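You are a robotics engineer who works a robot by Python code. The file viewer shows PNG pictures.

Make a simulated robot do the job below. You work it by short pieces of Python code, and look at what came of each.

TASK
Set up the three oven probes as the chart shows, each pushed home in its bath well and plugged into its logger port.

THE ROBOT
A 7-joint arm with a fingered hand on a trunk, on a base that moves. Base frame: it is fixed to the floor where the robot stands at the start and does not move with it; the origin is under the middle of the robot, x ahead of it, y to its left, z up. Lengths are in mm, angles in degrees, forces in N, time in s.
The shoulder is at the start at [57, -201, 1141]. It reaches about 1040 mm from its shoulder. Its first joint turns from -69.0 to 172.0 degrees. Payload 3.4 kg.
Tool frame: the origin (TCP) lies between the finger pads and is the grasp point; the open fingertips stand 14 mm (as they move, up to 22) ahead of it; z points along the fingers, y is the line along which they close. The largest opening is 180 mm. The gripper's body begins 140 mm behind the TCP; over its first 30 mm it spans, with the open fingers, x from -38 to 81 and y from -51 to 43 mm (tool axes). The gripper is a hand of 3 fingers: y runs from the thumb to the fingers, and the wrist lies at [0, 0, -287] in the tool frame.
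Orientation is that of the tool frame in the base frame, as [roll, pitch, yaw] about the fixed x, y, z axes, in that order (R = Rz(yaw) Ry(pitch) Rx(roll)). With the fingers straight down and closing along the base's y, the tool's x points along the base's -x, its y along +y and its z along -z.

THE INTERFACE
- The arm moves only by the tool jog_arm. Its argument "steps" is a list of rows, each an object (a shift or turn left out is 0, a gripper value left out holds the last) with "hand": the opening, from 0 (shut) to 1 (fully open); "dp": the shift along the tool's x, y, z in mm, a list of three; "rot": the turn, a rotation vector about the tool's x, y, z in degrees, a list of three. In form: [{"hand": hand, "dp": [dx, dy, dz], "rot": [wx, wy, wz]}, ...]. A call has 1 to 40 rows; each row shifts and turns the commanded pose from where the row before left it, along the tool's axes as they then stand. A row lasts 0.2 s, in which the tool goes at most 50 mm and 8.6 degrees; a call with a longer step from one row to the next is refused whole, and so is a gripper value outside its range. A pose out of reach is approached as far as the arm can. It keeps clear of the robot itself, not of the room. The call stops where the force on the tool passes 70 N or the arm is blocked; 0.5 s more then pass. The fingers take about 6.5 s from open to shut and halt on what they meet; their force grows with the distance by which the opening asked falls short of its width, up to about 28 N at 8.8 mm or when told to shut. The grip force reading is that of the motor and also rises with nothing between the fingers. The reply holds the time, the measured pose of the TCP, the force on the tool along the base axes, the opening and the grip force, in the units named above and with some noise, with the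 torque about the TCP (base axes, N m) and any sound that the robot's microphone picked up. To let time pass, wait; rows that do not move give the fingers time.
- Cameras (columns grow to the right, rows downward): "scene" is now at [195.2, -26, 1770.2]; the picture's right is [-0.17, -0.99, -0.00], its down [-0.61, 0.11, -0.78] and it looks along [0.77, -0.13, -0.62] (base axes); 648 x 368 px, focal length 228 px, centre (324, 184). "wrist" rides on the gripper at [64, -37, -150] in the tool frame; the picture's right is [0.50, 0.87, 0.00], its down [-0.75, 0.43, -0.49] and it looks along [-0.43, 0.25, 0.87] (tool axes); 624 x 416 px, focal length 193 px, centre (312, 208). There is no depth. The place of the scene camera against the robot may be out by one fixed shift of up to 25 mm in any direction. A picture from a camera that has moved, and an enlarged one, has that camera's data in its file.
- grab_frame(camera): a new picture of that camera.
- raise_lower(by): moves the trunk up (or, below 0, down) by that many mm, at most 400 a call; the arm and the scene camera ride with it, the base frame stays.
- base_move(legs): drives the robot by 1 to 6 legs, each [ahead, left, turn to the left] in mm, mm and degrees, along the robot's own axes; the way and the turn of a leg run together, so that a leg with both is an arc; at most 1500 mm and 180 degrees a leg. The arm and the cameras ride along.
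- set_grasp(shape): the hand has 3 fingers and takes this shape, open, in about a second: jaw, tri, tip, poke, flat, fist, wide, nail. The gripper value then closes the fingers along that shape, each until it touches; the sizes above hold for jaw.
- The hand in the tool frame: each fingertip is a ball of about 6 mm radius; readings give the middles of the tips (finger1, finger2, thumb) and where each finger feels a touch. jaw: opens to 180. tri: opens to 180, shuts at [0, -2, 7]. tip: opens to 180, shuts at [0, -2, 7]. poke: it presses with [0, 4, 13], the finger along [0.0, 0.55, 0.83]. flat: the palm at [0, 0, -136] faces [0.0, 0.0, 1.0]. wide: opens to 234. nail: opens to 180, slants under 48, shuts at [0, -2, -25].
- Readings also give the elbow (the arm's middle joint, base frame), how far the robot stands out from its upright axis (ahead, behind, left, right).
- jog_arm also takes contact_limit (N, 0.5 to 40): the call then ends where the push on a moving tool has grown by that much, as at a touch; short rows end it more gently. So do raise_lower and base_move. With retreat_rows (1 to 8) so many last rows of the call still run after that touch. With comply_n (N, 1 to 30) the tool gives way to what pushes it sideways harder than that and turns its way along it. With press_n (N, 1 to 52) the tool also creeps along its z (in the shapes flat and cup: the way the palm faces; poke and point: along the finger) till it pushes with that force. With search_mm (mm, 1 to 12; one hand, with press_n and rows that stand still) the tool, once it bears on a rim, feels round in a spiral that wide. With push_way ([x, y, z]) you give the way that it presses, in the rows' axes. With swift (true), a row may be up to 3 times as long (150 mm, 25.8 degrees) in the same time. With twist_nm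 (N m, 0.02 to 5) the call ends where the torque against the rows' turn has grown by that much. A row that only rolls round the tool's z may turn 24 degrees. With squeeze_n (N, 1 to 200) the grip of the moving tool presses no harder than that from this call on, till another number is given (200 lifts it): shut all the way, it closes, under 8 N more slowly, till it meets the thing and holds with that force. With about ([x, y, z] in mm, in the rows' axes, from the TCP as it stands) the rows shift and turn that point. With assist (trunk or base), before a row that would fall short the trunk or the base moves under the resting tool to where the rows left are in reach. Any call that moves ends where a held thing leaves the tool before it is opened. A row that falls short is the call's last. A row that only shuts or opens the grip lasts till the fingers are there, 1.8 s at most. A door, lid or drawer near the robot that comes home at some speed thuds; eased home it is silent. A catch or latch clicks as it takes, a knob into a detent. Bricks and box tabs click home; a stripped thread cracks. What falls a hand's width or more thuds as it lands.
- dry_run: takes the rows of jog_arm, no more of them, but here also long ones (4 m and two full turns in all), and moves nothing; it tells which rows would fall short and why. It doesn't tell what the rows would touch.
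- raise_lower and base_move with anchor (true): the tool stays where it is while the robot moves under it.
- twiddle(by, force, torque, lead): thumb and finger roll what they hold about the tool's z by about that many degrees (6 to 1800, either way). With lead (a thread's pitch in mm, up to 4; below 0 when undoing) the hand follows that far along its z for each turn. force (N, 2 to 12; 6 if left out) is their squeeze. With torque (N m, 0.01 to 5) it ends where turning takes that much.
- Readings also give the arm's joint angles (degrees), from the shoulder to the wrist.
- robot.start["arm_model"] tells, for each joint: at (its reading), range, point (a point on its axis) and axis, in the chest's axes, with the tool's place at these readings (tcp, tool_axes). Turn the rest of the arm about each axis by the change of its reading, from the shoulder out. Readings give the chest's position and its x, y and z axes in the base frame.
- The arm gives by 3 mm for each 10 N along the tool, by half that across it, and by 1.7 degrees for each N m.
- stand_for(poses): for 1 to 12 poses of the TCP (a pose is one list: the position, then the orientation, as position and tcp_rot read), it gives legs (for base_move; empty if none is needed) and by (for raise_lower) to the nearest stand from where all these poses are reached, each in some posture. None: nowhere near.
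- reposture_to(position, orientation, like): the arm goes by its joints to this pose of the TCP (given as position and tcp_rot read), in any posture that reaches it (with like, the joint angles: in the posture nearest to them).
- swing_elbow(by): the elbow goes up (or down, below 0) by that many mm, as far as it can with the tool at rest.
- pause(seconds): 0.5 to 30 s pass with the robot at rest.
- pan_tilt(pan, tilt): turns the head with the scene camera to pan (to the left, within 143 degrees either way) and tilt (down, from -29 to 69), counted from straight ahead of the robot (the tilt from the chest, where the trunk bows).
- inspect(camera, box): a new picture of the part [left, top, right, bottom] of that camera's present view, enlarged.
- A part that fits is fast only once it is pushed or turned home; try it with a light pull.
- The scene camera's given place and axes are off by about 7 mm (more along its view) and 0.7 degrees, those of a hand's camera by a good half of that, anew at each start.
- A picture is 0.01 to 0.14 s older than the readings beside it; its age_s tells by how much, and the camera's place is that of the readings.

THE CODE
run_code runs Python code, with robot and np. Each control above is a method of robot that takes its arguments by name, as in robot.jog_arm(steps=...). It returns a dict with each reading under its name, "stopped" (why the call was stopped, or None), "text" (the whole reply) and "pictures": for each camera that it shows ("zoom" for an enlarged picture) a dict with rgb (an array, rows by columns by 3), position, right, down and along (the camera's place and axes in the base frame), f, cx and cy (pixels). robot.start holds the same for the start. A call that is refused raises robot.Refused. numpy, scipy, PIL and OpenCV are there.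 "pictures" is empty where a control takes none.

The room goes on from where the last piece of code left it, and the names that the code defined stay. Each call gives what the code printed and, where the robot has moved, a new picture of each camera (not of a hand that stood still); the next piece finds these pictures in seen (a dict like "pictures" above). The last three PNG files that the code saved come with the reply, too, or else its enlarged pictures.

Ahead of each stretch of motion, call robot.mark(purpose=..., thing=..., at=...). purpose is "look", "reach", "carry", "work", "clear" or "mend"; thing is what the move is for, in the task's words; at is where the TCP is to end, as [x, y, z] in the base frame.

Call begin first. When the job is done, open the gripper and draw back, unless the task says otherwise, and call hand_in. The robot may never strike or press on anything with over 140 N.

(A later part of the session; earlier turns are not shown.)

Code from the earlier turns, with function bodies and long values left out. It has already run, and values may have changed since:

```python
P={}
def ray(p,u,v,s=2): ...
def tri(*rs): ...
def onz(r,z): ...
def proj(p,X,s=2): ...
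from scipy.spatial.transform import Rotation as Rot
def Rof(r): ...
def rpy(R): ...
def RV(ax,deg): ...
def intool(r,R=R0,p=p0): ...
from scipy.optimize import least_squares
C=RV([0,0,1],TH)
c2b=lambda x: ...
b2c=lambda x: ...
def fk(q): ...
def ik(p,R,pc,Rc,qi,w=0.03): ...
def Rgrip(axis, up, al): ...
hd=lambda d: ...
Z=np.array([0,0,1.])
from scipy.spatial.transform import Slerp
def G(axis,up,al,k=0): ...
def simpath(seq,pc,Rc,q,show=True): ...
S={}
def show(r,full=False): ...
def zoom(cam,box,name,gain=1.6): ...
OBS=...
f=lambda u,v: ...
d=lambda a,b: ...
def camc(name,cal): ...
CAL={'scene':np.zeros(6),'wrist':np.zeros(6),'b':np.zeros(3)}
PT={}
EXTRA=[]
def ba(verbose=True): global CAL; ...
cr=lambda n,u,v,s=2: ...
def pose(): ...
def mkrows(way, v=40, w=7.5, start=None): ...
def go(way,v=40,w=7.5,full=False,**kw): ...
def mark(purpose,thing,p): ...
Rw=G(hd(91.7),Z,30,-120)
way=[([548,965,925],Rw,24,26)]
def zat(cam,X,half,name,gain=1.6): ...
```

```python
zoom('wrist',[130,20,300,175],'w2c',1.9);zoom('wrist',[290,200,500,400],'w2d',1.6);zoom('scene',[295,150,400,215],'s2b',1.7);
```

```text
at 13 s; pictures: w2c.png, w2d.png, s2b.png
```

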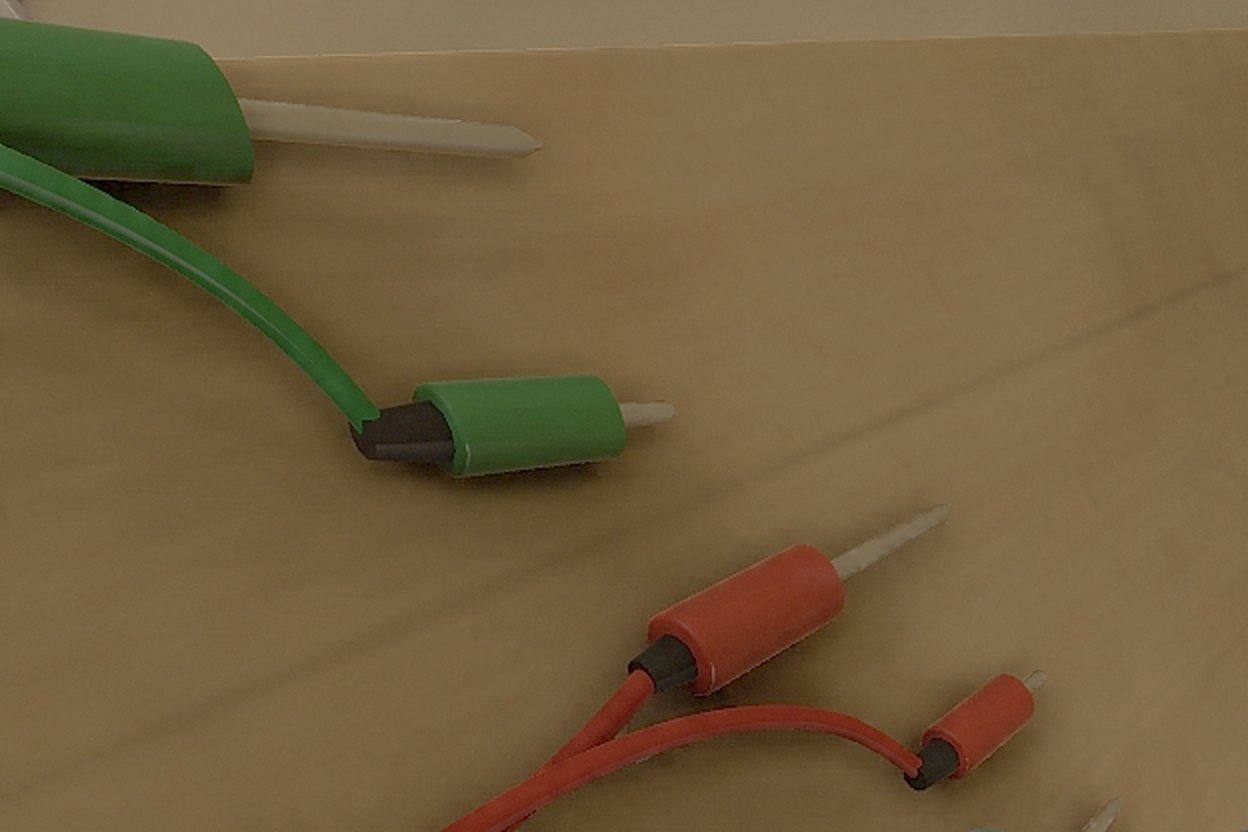

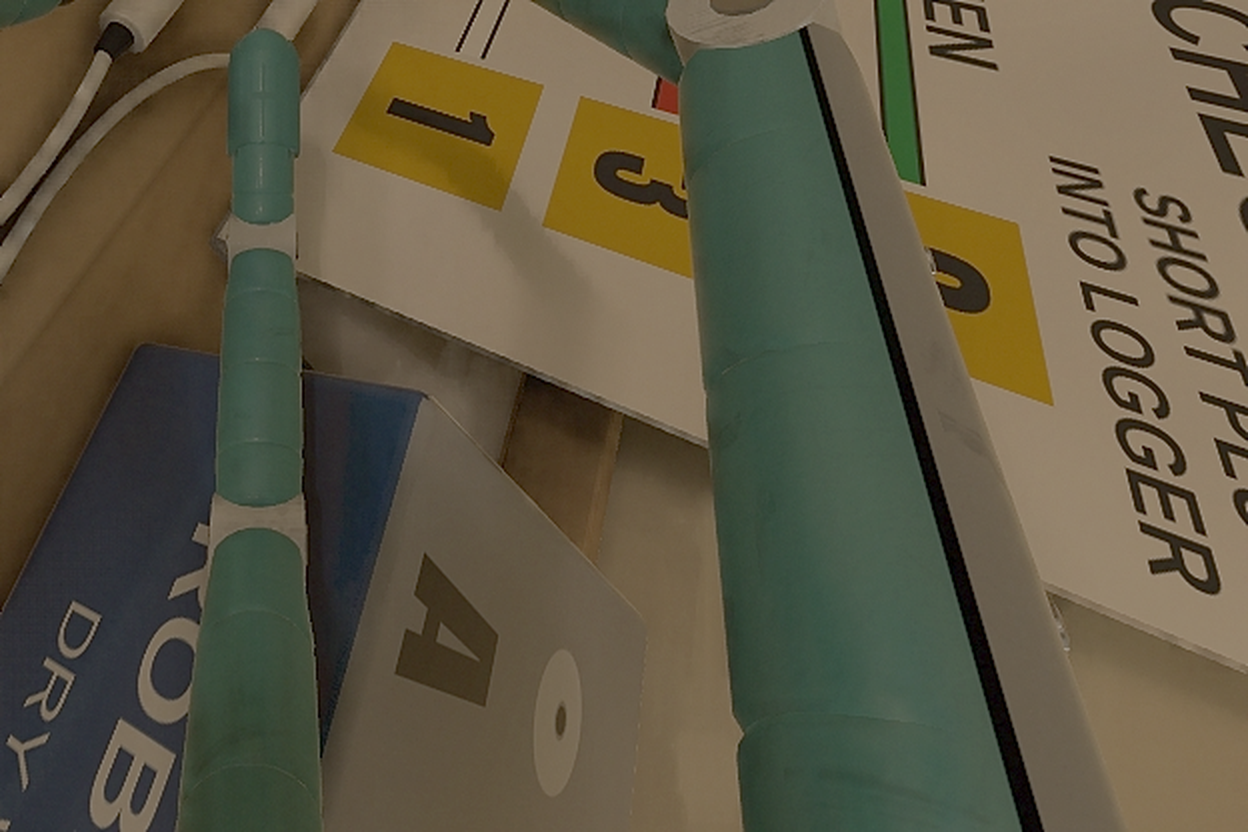

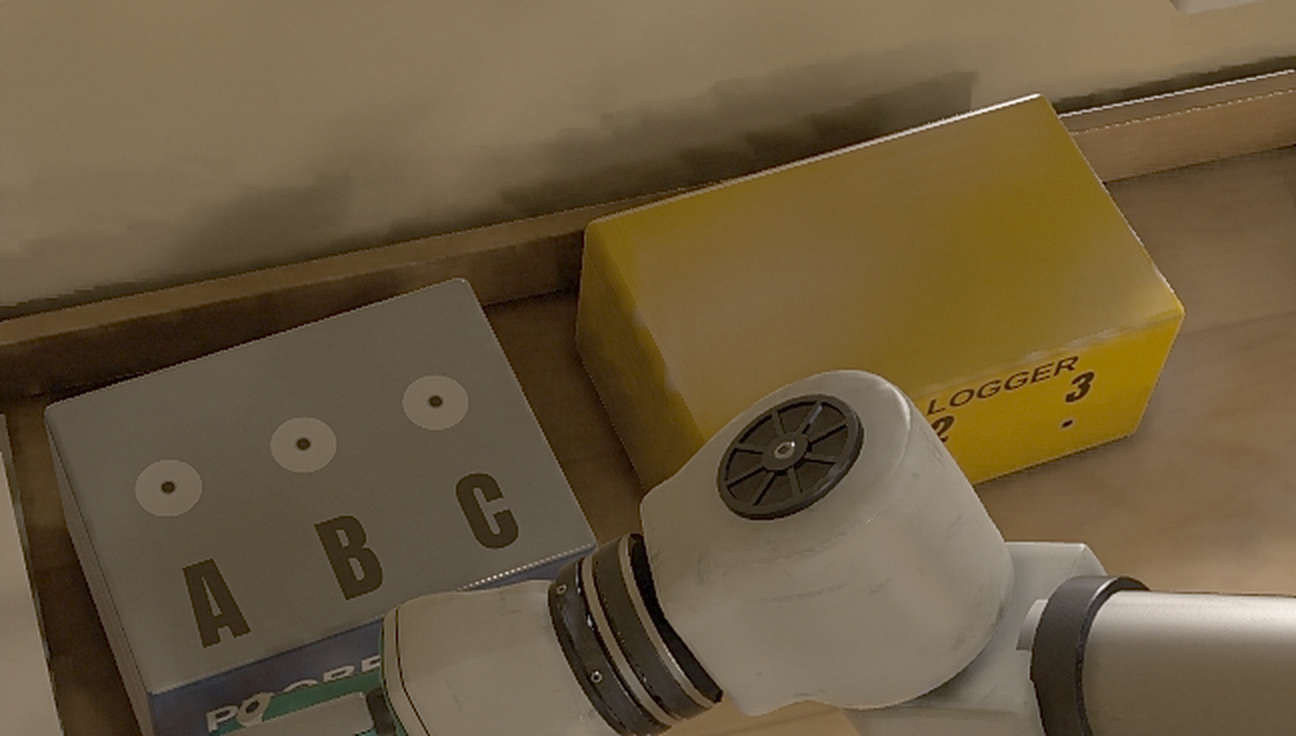

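```python
for n in ['w2a','w2b','w2c','w2d','s1box','s2a','s2b']: print(n,P[n]['position'],np.round(P[n]['along'],4).tolist(),P[n]['f'],P[n]['cx'],P[n]['cy'])
OBS['w2c']={'gL_t':(541,147),'gS_t':(676,411),'gS_b':(362,438),'rL_t':(951,509),'rL_b':(642,675),'rS_t':(1046,673),'rS_b':(915,777)}
OBS['w2b']={'wL_t':(672,36),'wL_b':(220,563),'wS_t':(836,319)}
OBS['w2d']={'A':(561,719),'q1':(394,42),'q2':(544,85),'q3':(502,211),'q4':(332,152),'q5':(580,96),'q6':(542,226),'a1':(425,552),'a2':(395,673),'a3':(498,634),'a4':(487,707)}
OBS['s2a']={'q1':(318,278),'q2':(288,166),'q3':(427,138),'q4':(453,247),'q5':(281,139),'q6':(421,111),'a1':(683,104),'a2':(730,90),'a3':(665,28),'a4':(694,20),'wS_t':(330,372),'wL_t':(346,467),'rS_t':(359,557),'rL_t':(372,661),'gS_t':(527,724)}
OBS['s2b']={'A':(168,487.5),'B':(303,444),'C':(435,401.5),'3':(1067.5,423.5),'a1':(202,647),'a2':(250,633),'a3':(183,568),'a4':(213,559)}
import re
stn=lambda n:re.match(r'[sw]\d+',n).group(0)
FT=[('w2b',np.array(S['fingertips']),{0:(915,232),1:(684,582),2:(447,230)}),('s2a',np.array(S['fingertips']),{0:(516,363),2:(577,424)})]
def camc(name,cal=None):
    cal=cal or CAL
    p=P[name] if isinstance(name,str) else name
    cam=p.get('cam') or ('scene' if name[0]=='s' else 'wrist')
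    if 'M' not in p:
        M=np.c_[p['right'],p['down'],p['along']];U,_,V=np.linalg.svd(M);p['M']=U@V
    M=p['M'];c=cal[cam]
    if isinstance(name,str): c=c+cal.get(stn(name),0)
    o=np.array(p['position'])+M@c[:3];M=M@Rot.from_rotvec(np.radians(c[3:6])).as_matrix()
    if isinstance(name,str) and stn(name)[1:]=='0':
        B=RV(Z,cal['b'][2]);o=B@o+[cal['b'][0],cal['b'][1],0];M=B@M
    o=C.T@o;M=C.T@M
    return dict(position=o,right=M[:,0],down=M[:,1],along=M[:,2],f=p['f'],cx=p['cx'],cy=p['cy'])
def ba(verbose=True):
    global CAL
    keys=sorted({k for o in OBS.values() for k in o if len({stn(n) for n,oo in OBS.items() if k in oo})>1})
    sts=sorted({stn(n) for n in OBS})
    X0=np.array([PT[k] if k in PT else tri(*[ray(camc(n,CAL),*o[k]) for n,o in OBS.items() if k in o])[0] for k in keys])
    m=15+6*len(sts)
    def un(x): return {'scene':x[:6],'wrist':x[6:12],'b':x[12:15],**dict(zip(sts,x[15:m].reshape(-1,6)))},dict(zip(keys,x[m:].reshape(-1,3)))
    def f(x,rep=False):
        cal,X=un(x);res=[]
        for n,o in OBS.items():
            c=camc(n,cal);e=[]
            for k,uv in o.items():
                if k in X:
                    w=(X[k]-c['position'])@c['along'];ee=(proj(c,X[k])-uv)/2/c['f']*w;e.append(np.linalg.norm(ee));res+=list(ee/(0.15+w*0.0004+(0.3 if '_' in k else 0)))
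            if rep: print(n,np.array(e))
        for n,ft,o in FT:
            c=camc(n if n[0]=='s' else P[n],cal);e=[]
            for i,uv in o.items():
                x_=C.T@(P[n]['tcp']+P[n]['R']@ft[i]);w=(x_-c['position'])@c['along'];ee=(proj(c,x_)-uv)/2/c['f']*w;res+=list(ee/(0.5 if n[0]=='w' else 1));e.append(ee)
            if rep: print('tips',n,np.array(e).ravel())
        res+=list(cal['scene']/[12,12,14,.7,.7,.7])+list(cal['wrist']/[3,3,4,.4,.4,.4])+list(cal['b']/[8,8,.4])
        for s_ in sts: res+=list(cal[s_]/[.5,.5,.5,.1,.1,.1])
        res+=[(X['A'][2]-X['C'][2])/.2,(X['A'][2]-X['B'][2])/.2,(X['1'][2]-X['3'][2])/.2,(X['1'][2]-X['2'][2])/.2]
        for a in 'rg':
            for e in('L_t','S_t','L_b','S_b'): res.append((X[a+e][2]-X['w'+e][2])/.7)
        for g in EXTRA: res+=list(g(cal,X))
        return np.array(res)
    s=least_squares(f,np.concatenate([CAL['scene'],CAL['wrist'],CAL['b']]+[CAL.get(s_,np.zeros(6)) for s_ in sts]+[X0.ravel()]),max_nfev=8)
    CAL,X=un(s.x);PT.update(X)
    if verbose:
        f(s.x,True)
        for k,v in CAL.items(): print(k,np.round(v,2).tolist())
        for k in keys: print(k,X[k])
ba()
```

```text
w2a [ 981.2  -29.6 1031.4] [0.7608, -0.0631, -0.6459] 548.0 393.7 312.8
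w2b [ 981.2  -29.6 1031.4] [0.7608, -0.0631, -0.6459] 1159.6 361.8 254.5
w2c [ 981.2  -29.6 1031.4] [0.7608, -0.0631, -0.6459] 518.7 572.3 504.6
w2d [ 981.2  -29.6 1031.4] [0.7608, -0.0631, -0.6459] 402.0 139.4 16.6
s1box [ 926.8  290.2 1740.3] [0.1465, -0.5529, -0.8203] 1351.5 288.4 142.5
s2a [ 927.2  287.4 1739.4] [0.1464, -0.5517, -0.8211] 1229.6 427.7 -72.8
s2b [ 927.2  287.4 1739.4] [0.1464, -0.5517, -0.8211] 1289.1 191.0 192.5
s1plugs [0.3 1.3 0.3 0.2 0.3 0.7 0.5 0.2 0.3 0.5 0.5 0.7]
w1plugs [0.4 0.8 0.4 0.4 0.5 0.7 0.2 0.6 0.5 0.7 0.5 0.4]
w1box [0.3 0.3 0.2 0.2 0.  0.2]
w0box [0.4 0.2 0.1 0.2 0.3 0.4]
s0box [0.8 0.7 0.3 0.7 0.4 1. ]
s1box [0.5 0.4 0.3 0.1]
s0plugs [1.1 0.8 1.4]
w0plugs [0.2 0.6 1. ]
w2c [0.  0.  0.4 0.2 0.4 0.5 0.2]
w2b [0.4 0.3 0.2]
w2d [0.1 0.1 0.  0.1 0.  0.1 0.  0.1 0.1 0.1 0. ]
s2a [0.3 0.2 0.7 0.  0.6 0.2 0.4 0.1 0.4 0.2 0.4 0.4 0.2 0.4 0.7]
s2b [0.3 0.4 0.4 0.2 0.3 0.5 0.4 0.1]
tips w2b [ 0.6 -0.2 -0.6 -0.3 -0.1  0.8]
tips s2a [ 0.6 -0.7  0.  -1.9]
scene [18.71, -10.85, 7.14, -0.51, -0.53, 0.63]
wrist [2.73, 0.87, 10.12, 0.32, 0.07, 0.1]
b [-7.11, 2.07, 0.0]
s0 [0.18, 0.43, -0.56, -0.32, 0.07, 0.06]
s1 [-0.1, -0.19, 0.34, 0.15, -0.04, 0.01]
s2 [-0.04, -0.25, 0.23, 0.16, -0.04, -0.05]
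w0 [-0.29, 0.61, 0.22, -0.02, -0.07, -0.03]
w1 [-0.4, -0.92, -0.47, 0.18, -0.03, 0.05]
w2 [0.82, 0.02, 0.38, -0.1, 0.11, -0.01]
1 [662.  674.5 890.3]
2 [668.  614.8 890.3]
3 [674.  555.1 890.3]
A [694.7 906.7 945.8]
B [701.1 854.9 945.9]
C [707.6 803.3 945.9]
a1 [627.9 907.  945.3]
a2 [628.9 889.3 945.9]
a3 [660.7 907.9 945.2]
a4 [661.2 896.6 946.1]
gL_b [392.1 926.  867.8]
gL_t [ 405.6 1011.7  867.4]
gS_b [436.3 955.5 866.1]
gS_t [ 445.1 1005.3  866.5]
q1 [ 624.1 1054.8  880.1]
q2 [ 649.2 1054.5  924. ]
q3 [ 649.  1002.2  924.3]
q4 [ 624.6 1003.   879.2]
q5 [ 655.2 1054.6  933.5]
q6 [ 655.2 1002.2  933.5]
rL_b [478.  967.4 867.6]
rL_t [ 478.6 1054.   867.5]
rS_b [ 517.3 1004.4  865.9]
rS_t [ 517.4 1054.6  866.5]
wL_b [553.8 968.  867.7]
wL_t [ 551.7 1054.7  867.4]
wS_b [ 592.7 1006.9  866. ]
wS_t [ 590.7 1056.4  866.4]
at 13 s; pictures: none, as the robot has not moved
```

```python
def curve3d(na,pa,nb,pb,zs=np.arange(855,900,.25)):
    pb=np.array(pb,float);t=np.linspace(0,len(pb)-1,400);dense=np.c_[np.interp(t,range(len(pb)),pb[:,0]),np.interp(t,range(len(pb)),pb[:,1])]
    cb=camc(nb)
    for uv in pa:
        r_=cr(na,*uv);best=min((np.linalg.norm(dense-proj(cb,onz(r_,z)),axis=1).min(),z) for z in zs);print(uv,onz(r_,best[1]),round(best[0],1))
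curve3d('s1plugs',[(445,102),(470,114),(500,122),(540,125),(580,124),(620,118),(660,106)],'w2b',[(640,600),(580,587),(520,588),(460,601),(400,628),(320,680),(240,750),(160,828)])
curve3d('s1plugs',[(490,328),(520,346),(560,357),(600,361),(640,361),(680,357)],'w2a',[(545,370),(500,338),(450,320),(400,315),(330,322),(250,347),(170,385),(80,435),(0,485)])
```

```text
(445, 102) [ 585.5 1002.2  865.2] 0.6
(470, 114) [579.5 994.9 865.2] 0.2
(500, 122) [574.3 985.9 865.5] 0.1
(540, 125) [569.9 973.5 866.2] 0.3
(580, 124) [571.8 961.3 855.5] 0.6
(620, 118) [565.6 948.  867.2] 0.7
(660, 106) [552.3 934.7 899.8] 21.0
(490, 328) [507.  999.4 868.5] 0.2
(520, 346) [499.  991.2 869.2] 0.2
(560, 357) [492.7 979.9 869.2] 0.3
(600, 361) [488.6 968.2 869. ] 0.6
(640, 361) [486.1 956.4 867.8] 0.3
(680, 357) [485.  944.2 866. ] 0.7
at 13 s; pictures: none, as the robot has not moved
```

```python
def tips():
    p,R=pose();return np.array([p+R@np.array(t) for t in S['fingertips']])
def pinch_t(r): return np.array([-.5*r*np.cos(np.radians(30)),-.5*r*.5,7.0])
ax=PT['wL_t']-PT['wL_b'];ax[2]=0;ax/=np.linalg.norm(ax);Rw=G(ax,Z,30,-120)
gp=PT['wL_t']-63.5*ax;print(gp)
tgt=gp-Rw@pinch_t(18)
go([(tgt+[0,-4,22],Rw,None),(tgt+[0,0,9],Rw,None,2)],v=20)
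print(tips())
zat('scene',gp,50,'s3a');zat('wrist',gp,52,'w3a');
```

```text
[553.2 991.2 867.4]
t 14.7 stop None | pos(c) [553.7 990.7 889.1] F(c) [-0.1 -0.4  0.2] w 23.0 gf 0.1 q [-62. 134.  36. 107.  10.  33. 121.]
[[ 553.8 1007.4  901.6]
 [ 569.3  992.8  877.3]
 [ 538.2  991.7  877.6]]
at 15 s; pictures: scene, wrist, s3a.png, w3a.png
```

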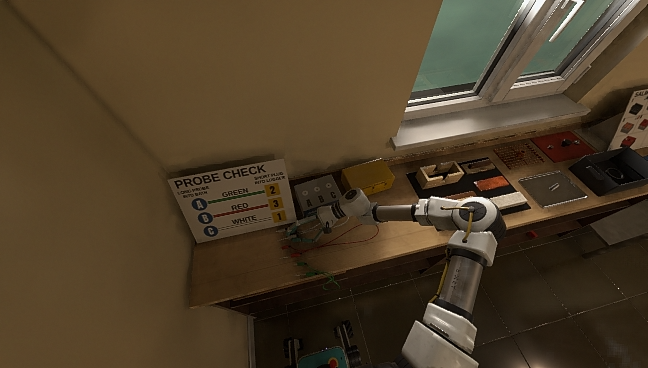

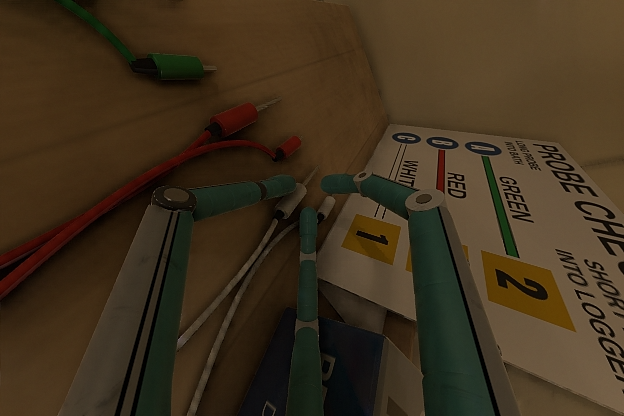

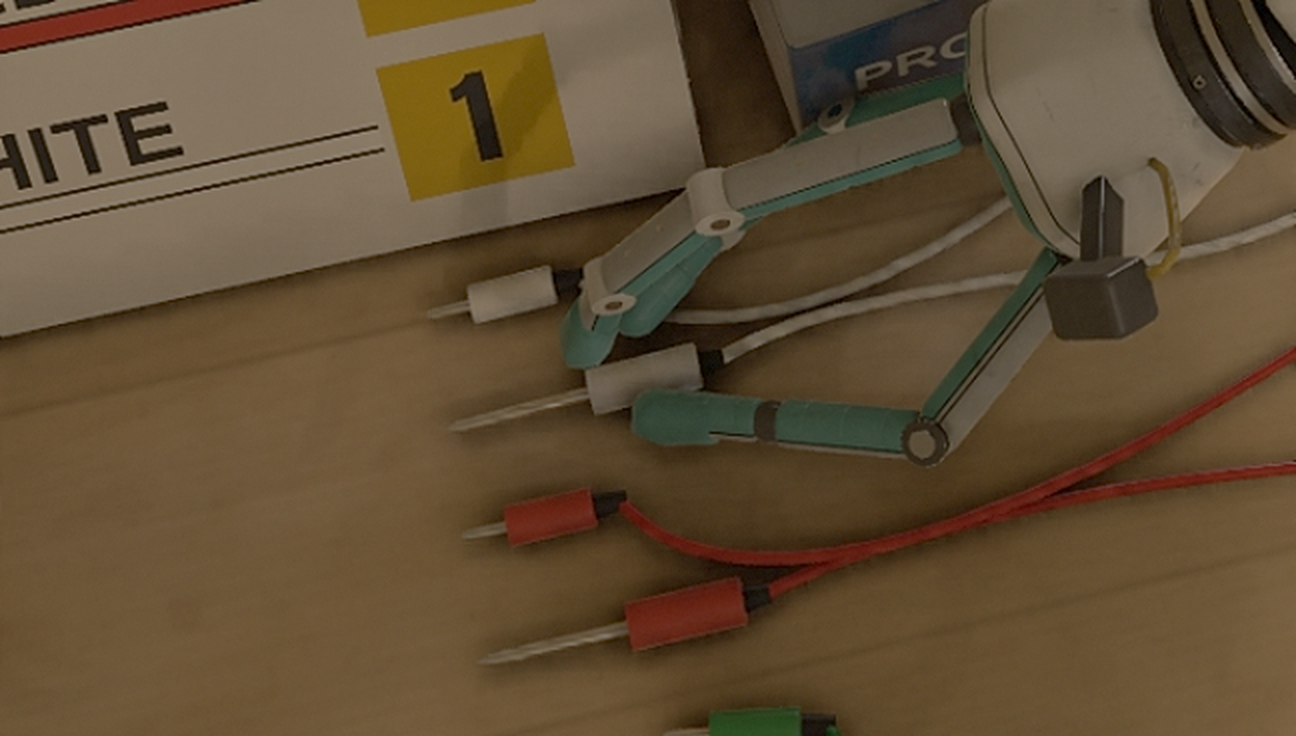

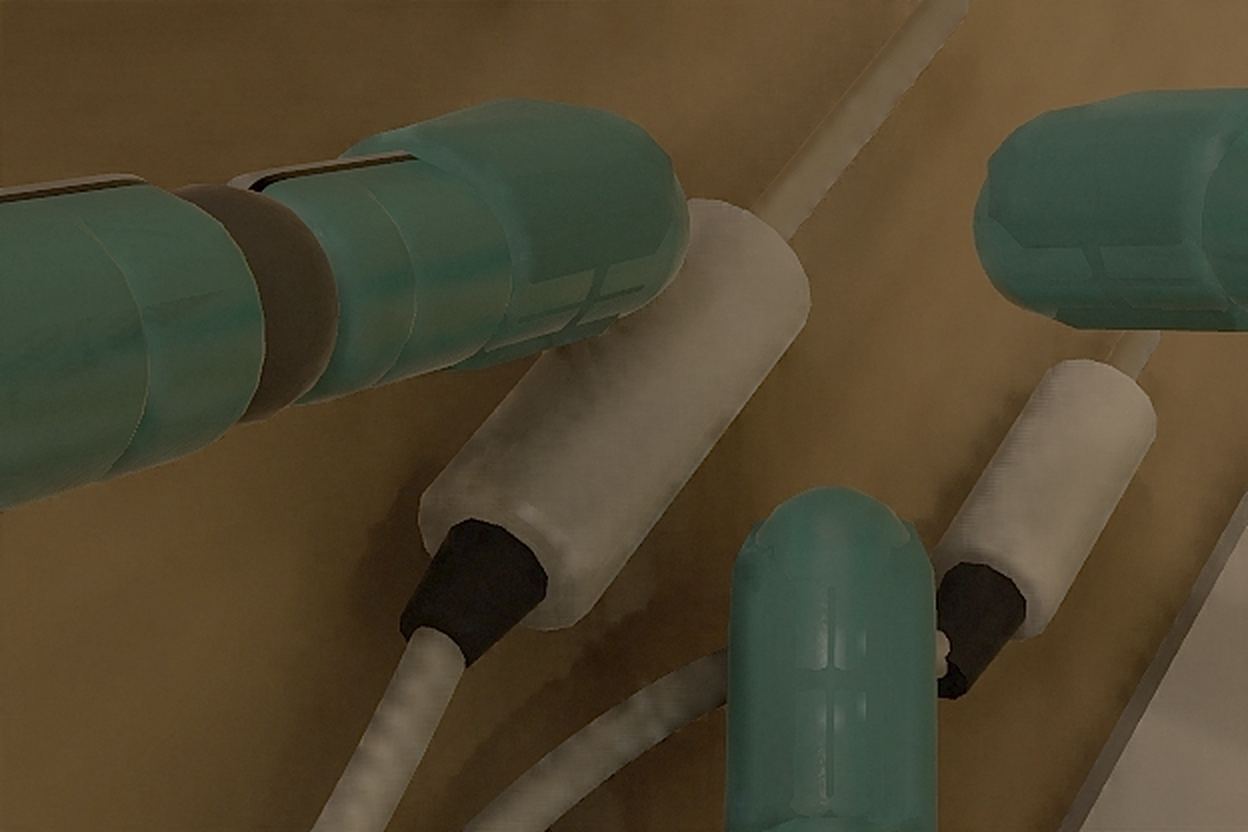

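```python
import cv2
DIM={'L':(45,34,7,8,2.0),'S':(14,26,6,10,1.75)}
def overlay(name,tip,ax,kind,out=None,extra=(),cam=None):
    c=cam or camc(name);im=cv2.imread(name+'.png');pin,bl,br,bo,pr=DIM[kind];ax=ax/np.linalg.norm(ax)
    e1=np.cross(ax,[.3,.5,.8]);e1/=np.linalg.norm(e1);e2=np.cross(ax,e1)
    ring=lambda s,r:np.array([proj(c,tip-ax*s+r*(np.cos(t)*e1+np.sin(t)*e2)) for t in np.linspace(0,2*np.pi,40)])
    for a,b,r in[(2.5,pin,pr),(pin,pin+bl,br)]:
        cv2.polylines(im,[cv2.convexHull((np.r_[ring(a,r),ring(b,r)]*16).astype(np.int32))],True,(255,255,0),1,cv2.LINE_AA,4)
    for x in [tip,tip-ax*(pin+bl+bo)]: cv2.drawMarker(im,tuple(int(round(v)) for v in proj(c,x)),(255,255,0),cv2.MARKER_CROSS,9)
    for x in extra: cv2.drawMarker(im,tuple(int(round(v)) for v in proj(c,x)),(255,0,255),cv2.MARKER_CROSS,9)
    cv2.imwrite((out or name+'_o')+'.png',im)
print(proj(camc('w3a'),PT['wL_b']),proj(camc('s3a'),PT['wL_t']))
def rel(d,n=1,hand=None,**kw):
    p,R=pose();row={'dp':(R.T@np.array(d,float)/n).tolist()}
    if hand is not None: row['hand']=hand/180
    full=kw.pop('full',False);still=kw.pop('still',0)
    return show(robot.jog_arm(steps=[row]*n+[{}]*still,**kw),full)
r=rel([-0.4,-0.5,-12],8,contact_limit=2.5,full=True);print(tips())
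zat('scene',gp,50,'s4a');zat('wrist',gp,60,'w4a');overlay('w4a',PT['wL_t'],ax,'L',extra=tips())
```

```text
[455.5 625.9] [445.6 419.9]
clock: 17.0
position: [1133.5, -27.8, 879.1]
tcp_rot: [139.4, -48.4, 78.2]
contact_force: [0.6, 0.4, 1.5]
torque: [-0.05, -0.02, -0.01]
grip_width: 22.8
grip_force: 0.0
shape: jaw
fingertips: [[16.4, 10.1, 8.1], [-13.4, 8.7, 7.2], [-0.3, -18.0, 7.0]]
joint angles: [-63.4, 133.7, 36.4, 106.4, 10.0, 32.5, 120.3]
elbow: [616.0, -56.4, 1212.7]
joints allow a turn about the tool's z of: [80.0, -290.0]
trunk travel left (down, up): [-250.0, 293.0]
robot x, y, heading: [869.8, 461.7, -61.2]
stands out: [616.0, 281.0, 267.0, 559.0]
chest position: [884.4, 417.4, 1144.6]
chest axes: [[0.4731, -0.8717, -0.1273], [0.8792, 0.4765, 0.0046], [0.0566, -0.1141, 0.9919]]
head pan, tilt: [-13.9, 54.9]
stopped in row 8: the force on the tool changed by as much as was asked; the commanded pose now lies on the row's line, as far along as the tool got
[[ 553.3 1006.4  891.6]
 [ 567.4  992.6  869.2]
 [ 537.8  990.7  867.6]]
at 17 s; pictures: scene, wrist, s4a.png, w4a.png, w4a_o.png
```

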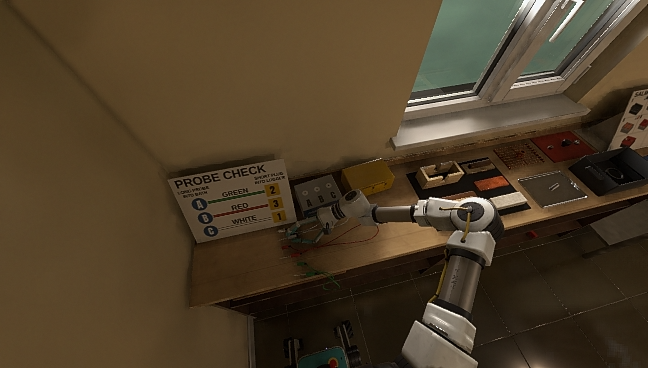

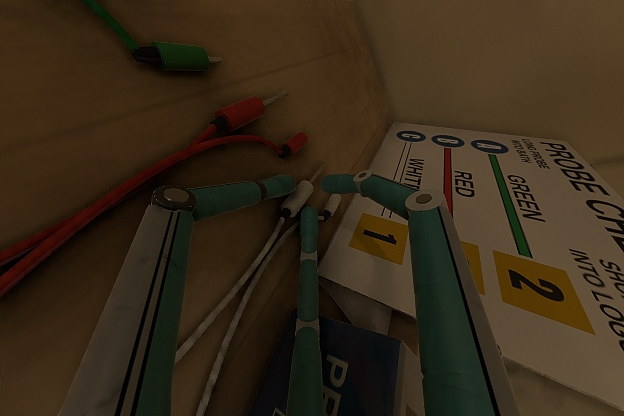

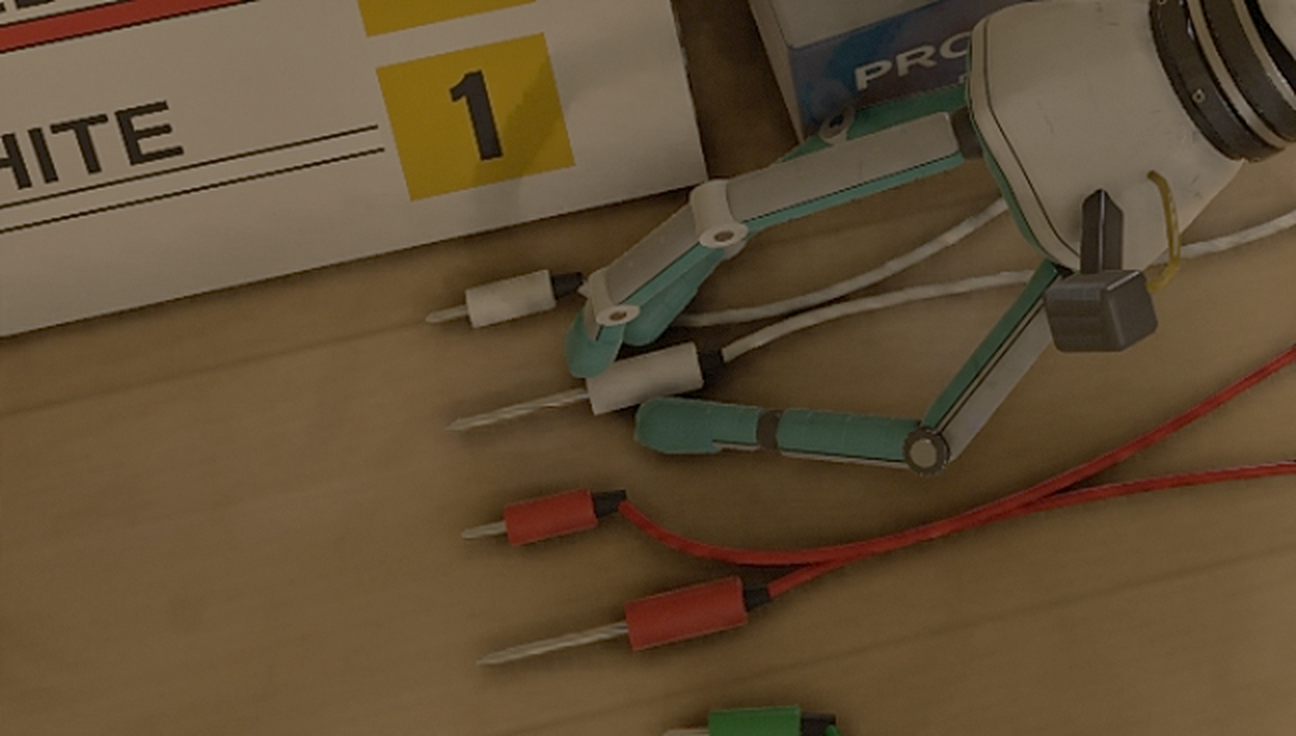

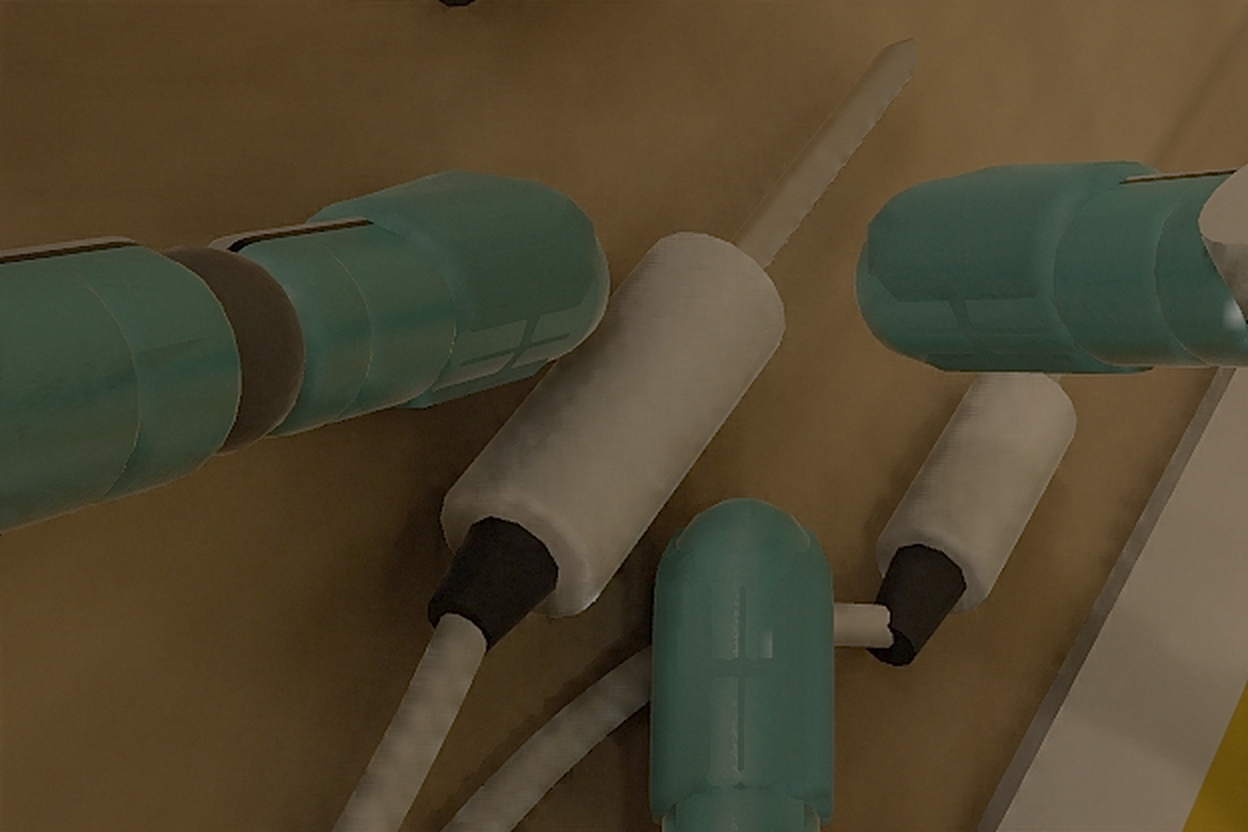

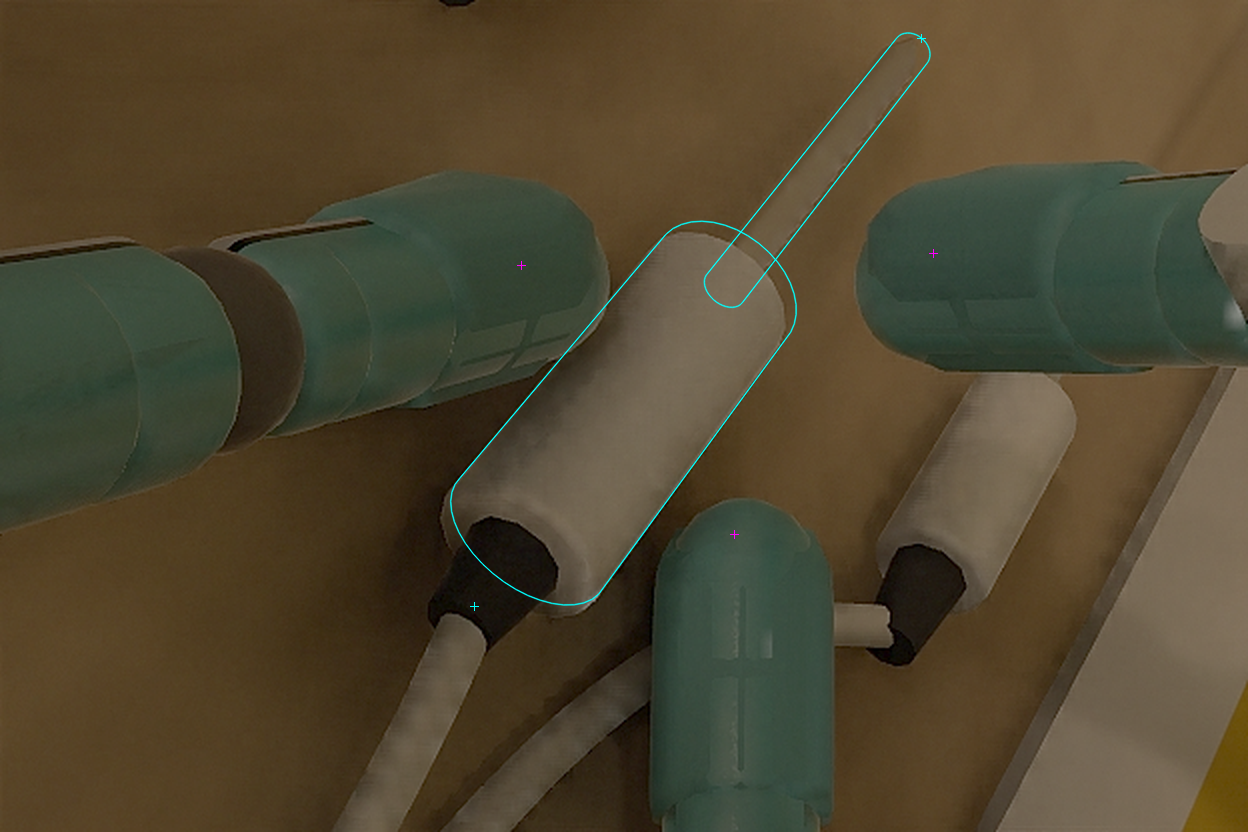

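```python
r=rel([0,0,-1.2],2,hand=10,still=3,full=True);print(tips())
zat('scene',gp,50,'s5a');zat('wrist',gp,60,'w5a');
```

```text
clock: 19.1
position: [1133.2, -27.3, 878.8]
tcp_rot: [139.4, -48.5, 78.1]
contact_force: [-1.1, 0.2, 2.6]
mean force: [-0.23, -0.04, 2.45]
torque: [0.0, 0.0, 0.01]
grip_width: 9.7
grip_force: 2.0
shape: jaw
fingertips: [[3.5, 2.0, 4.6], [-6.1, 8.1, 6.2], [-0.3, -10.2, 6.1]]
touch: [-, [-5.5, 4.5, 9.6], [-3.4, -6.5, 7.9]]
joint angles: [-63.5, 133.7, 36.4, 106.5, 10.0, 32.5, 120.3]
elbow: [616.0, -56.4, 1212.7]
joints allow a turn about the tool's z of: [80.0, -290.0]
trunk travel left (down, up): [-250.0, 293.0]
robot x, y, heading: [869.8, 461.7, -61.2]
stands out: [612.0, 281.0, 267.0, 559.0]
chest position: [884.4, 417.6, 1144.6]
chest axes: [[0.4731, -0.8718, -0.1272], [0.8792, 0.4765, 0.0046], [0.0566, -0.114, 0.9919]]
head pan, tilt: [-13.9, 54.9]
[[552.5 995.7 880. ]
 [562.6 994.7 874.6]
 [543.9 992.  871.1]]
at 19 s; pictures: scene, wrist, s5a.png, w5a.png
```

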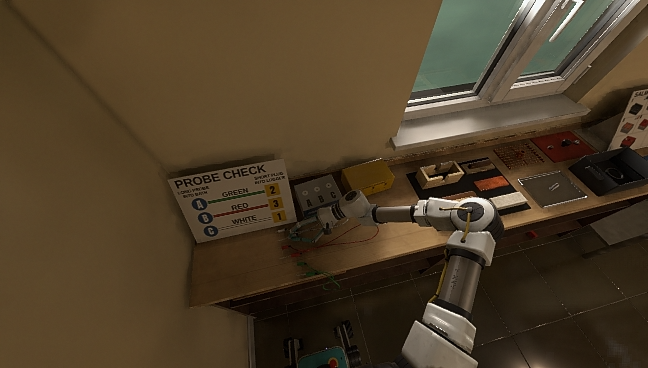

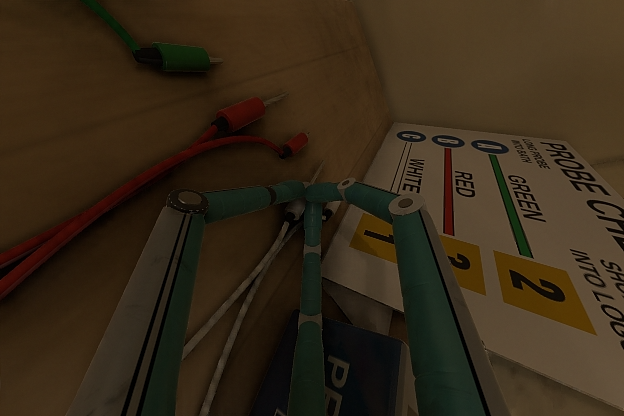

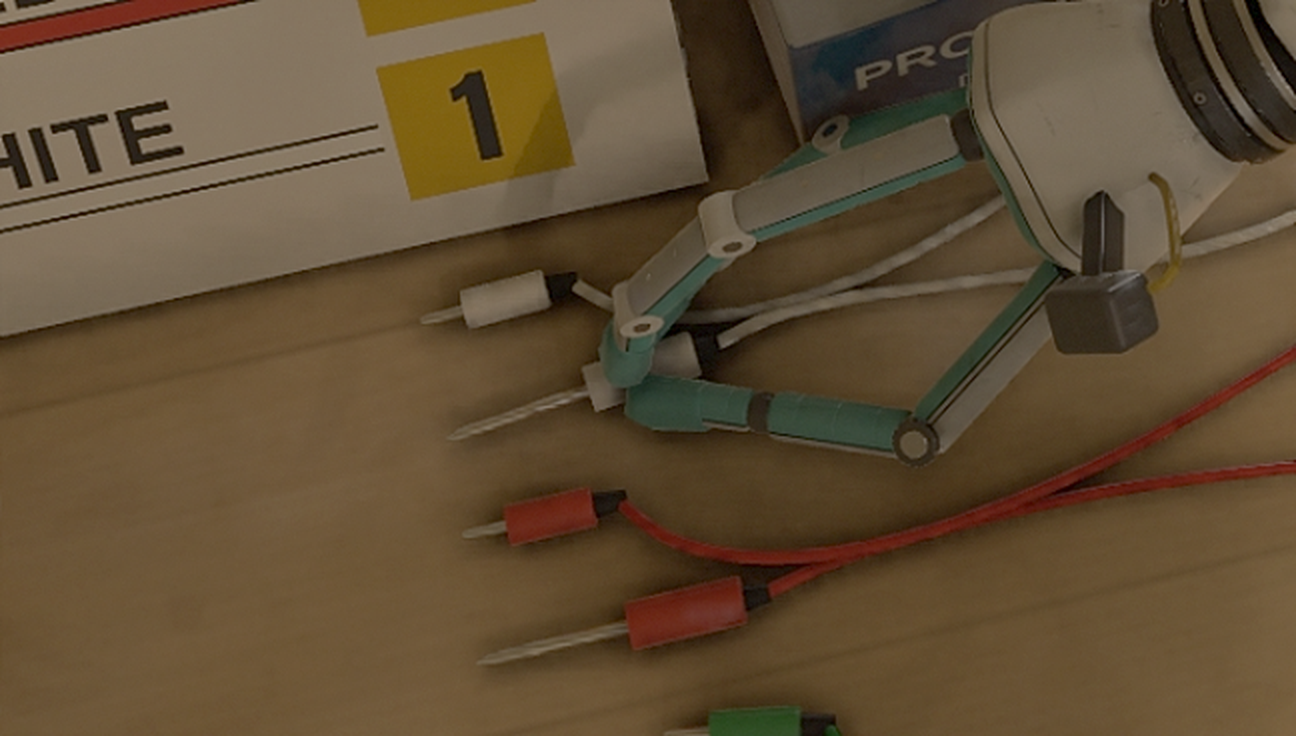

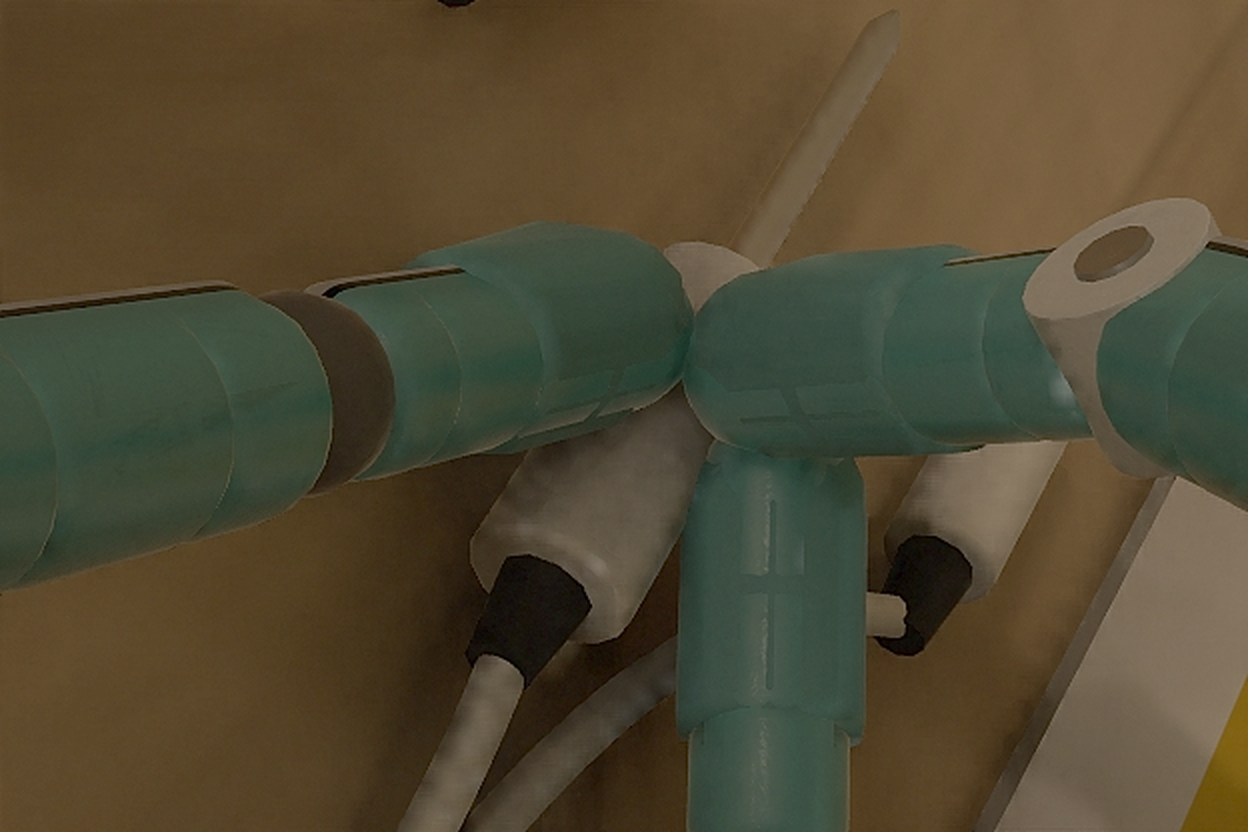

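```python
mark('mend','white probe',[553,990,874])
r=rel([0,0,0],1,hand=20,still=1);print(tips())
r=rel([0.3,0,-6],6,contact_limit=6,full=True);print(tips())
zat('scene',gp,50,'s6a');zat('wrist',gp,60,'w6a');
```

```text
t 20.8 stop None | pos(c) [553.  990.3 880.1] F(c) [ 0.3  0.4 -0.4] w 19.7 gf 0.1 q [-64. 134.  36. 106.  10.  32. 120.]
[[ 552.1 1005.   890.8]
 [ 567.6  992.5  870.7]
 [ 539.6  991.2  869.7]]
clock: 22.6
position: [1134.0, -27.7, 879.9]
tcp_rot: [139.1, -48.3, 78.5]
contact_force: [0.9, 0.1, 6.0]
torque: [-0.12, -0.04, 0.01]
grip_width: 20.4
grip_force: 0.1
shape: jaw
fingertips: [[14.7, 7.9, 7.3], [-12.7, 8.3, 6.8], [-0.2, -16.3, 6.7]]
joint angles: [-63.7, 133.7, 36.5, 106.3, 10.1, 32.4, 119.8]
elbow: [620.3, -55.2, 1208.5]
joints allow a turn about the tool's z of: [80.0, -290.0]
trunk travel left (down, up): [-250.0, 293.0]
robot x, y, heading: [869.8, 461.8, -61.2]
stands out: [615.0, 281.0, 267.0, 558.0]
chest position: [885.9, 418.0, 1143.4]
chest axes: [[0.4732, -0.8718, -0.1269], [0.8792, 0.4765, 0.0044], [0.0566, -0.1137, 0.9919]]
head pan, tilt: [-13.9, 54.9]
stopped in row 6: the force on the tool changed by as much as was asked; the commanded pose now lies on the row's line, as far along as the tool got
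[[ 552.4 1004.9  890.6]
 [ 566.9  993.   870.6]
 [ 539.4  991.4  869.3]]
at 23 s; pictures: scene, wrist, s6a.png, w6a.png
```

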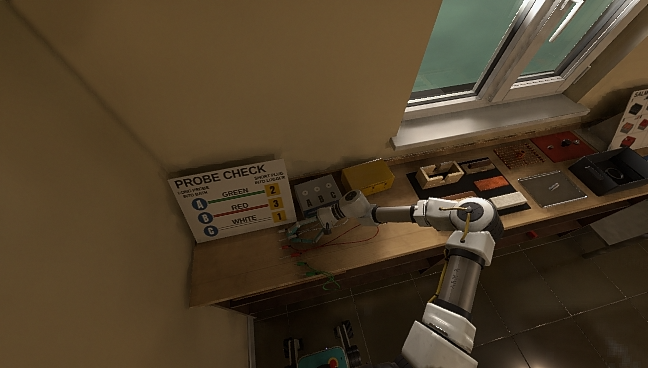

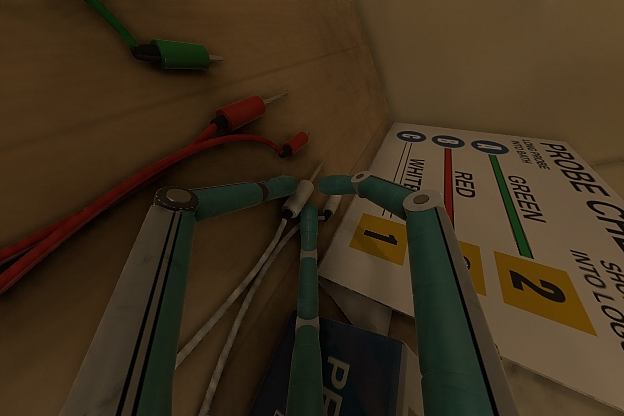

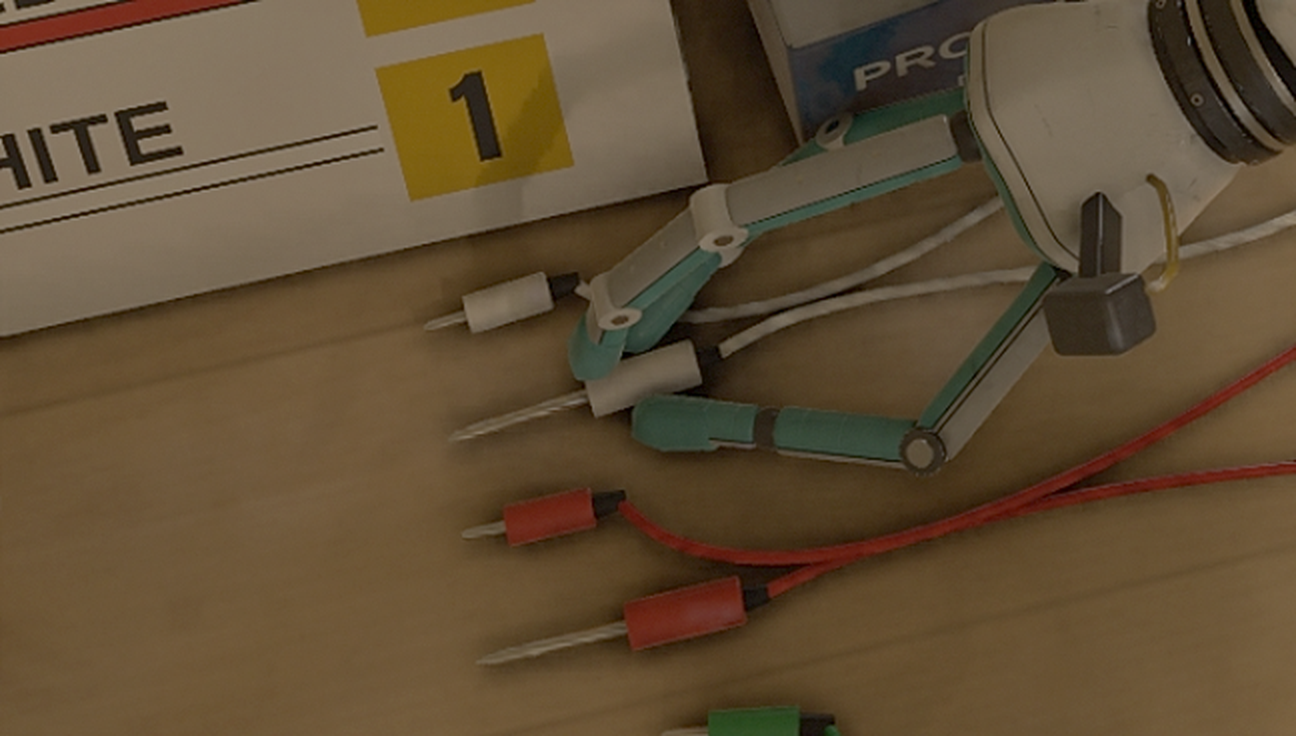

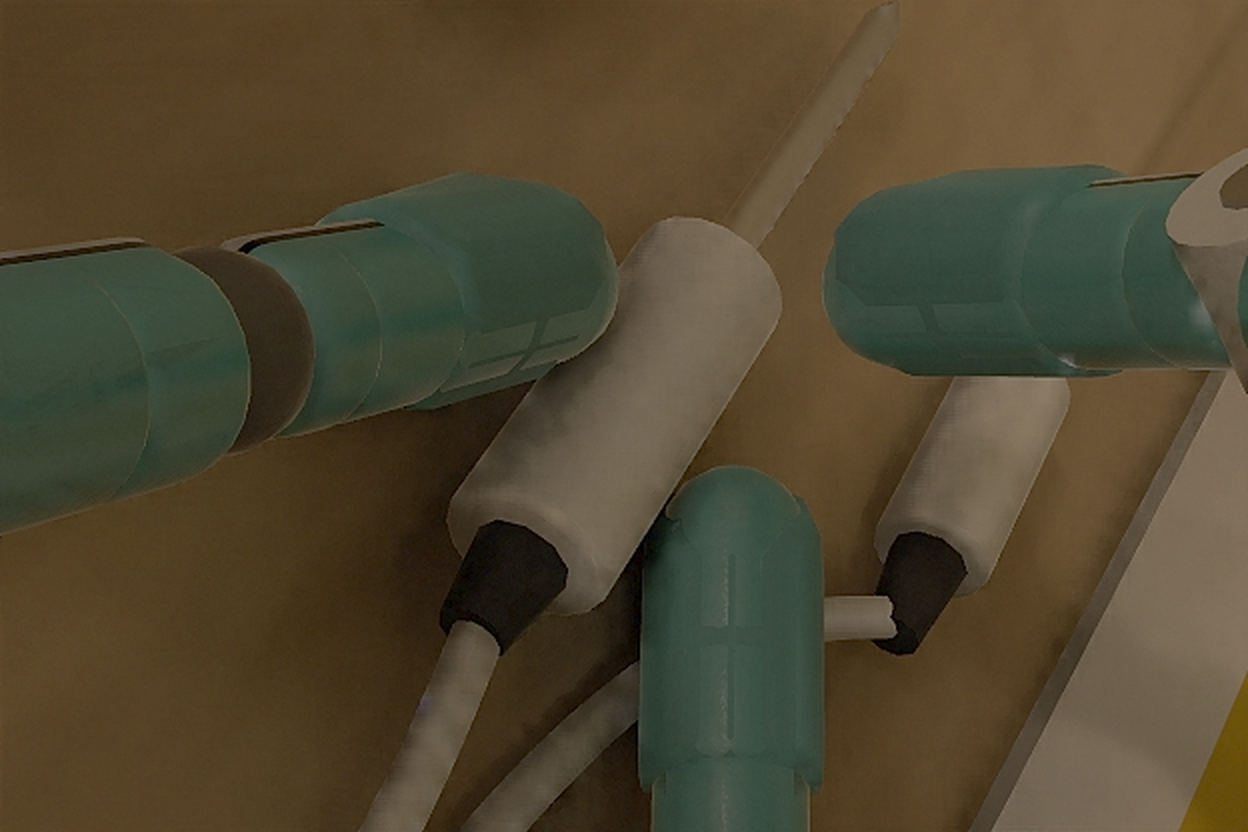

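```python
r=rel([0,0,4],1);print(tips())
if r['contact_force'][2]<1.8:
    r=rel([-10,0,0],3);print(tips())
zat('scene',gp,50,'s7a');zat('wrist',gp,70,'w7a');
```

```text
t 23.5 stop None | pos(c) [552.  990.6 883. ] F(c) [0.3 1.9 4.1] w 21.3 gf 0.1 q [-63. 134.  36. 107.  10.  33. 120.]
[[ 551.  1005.2  893.8]
 [ 566.2  992.3  869.1]
 [ 538.   991.8  872.4]]
at 24 s; pictures: scene, wrist, s7a.png, w7a.png
```

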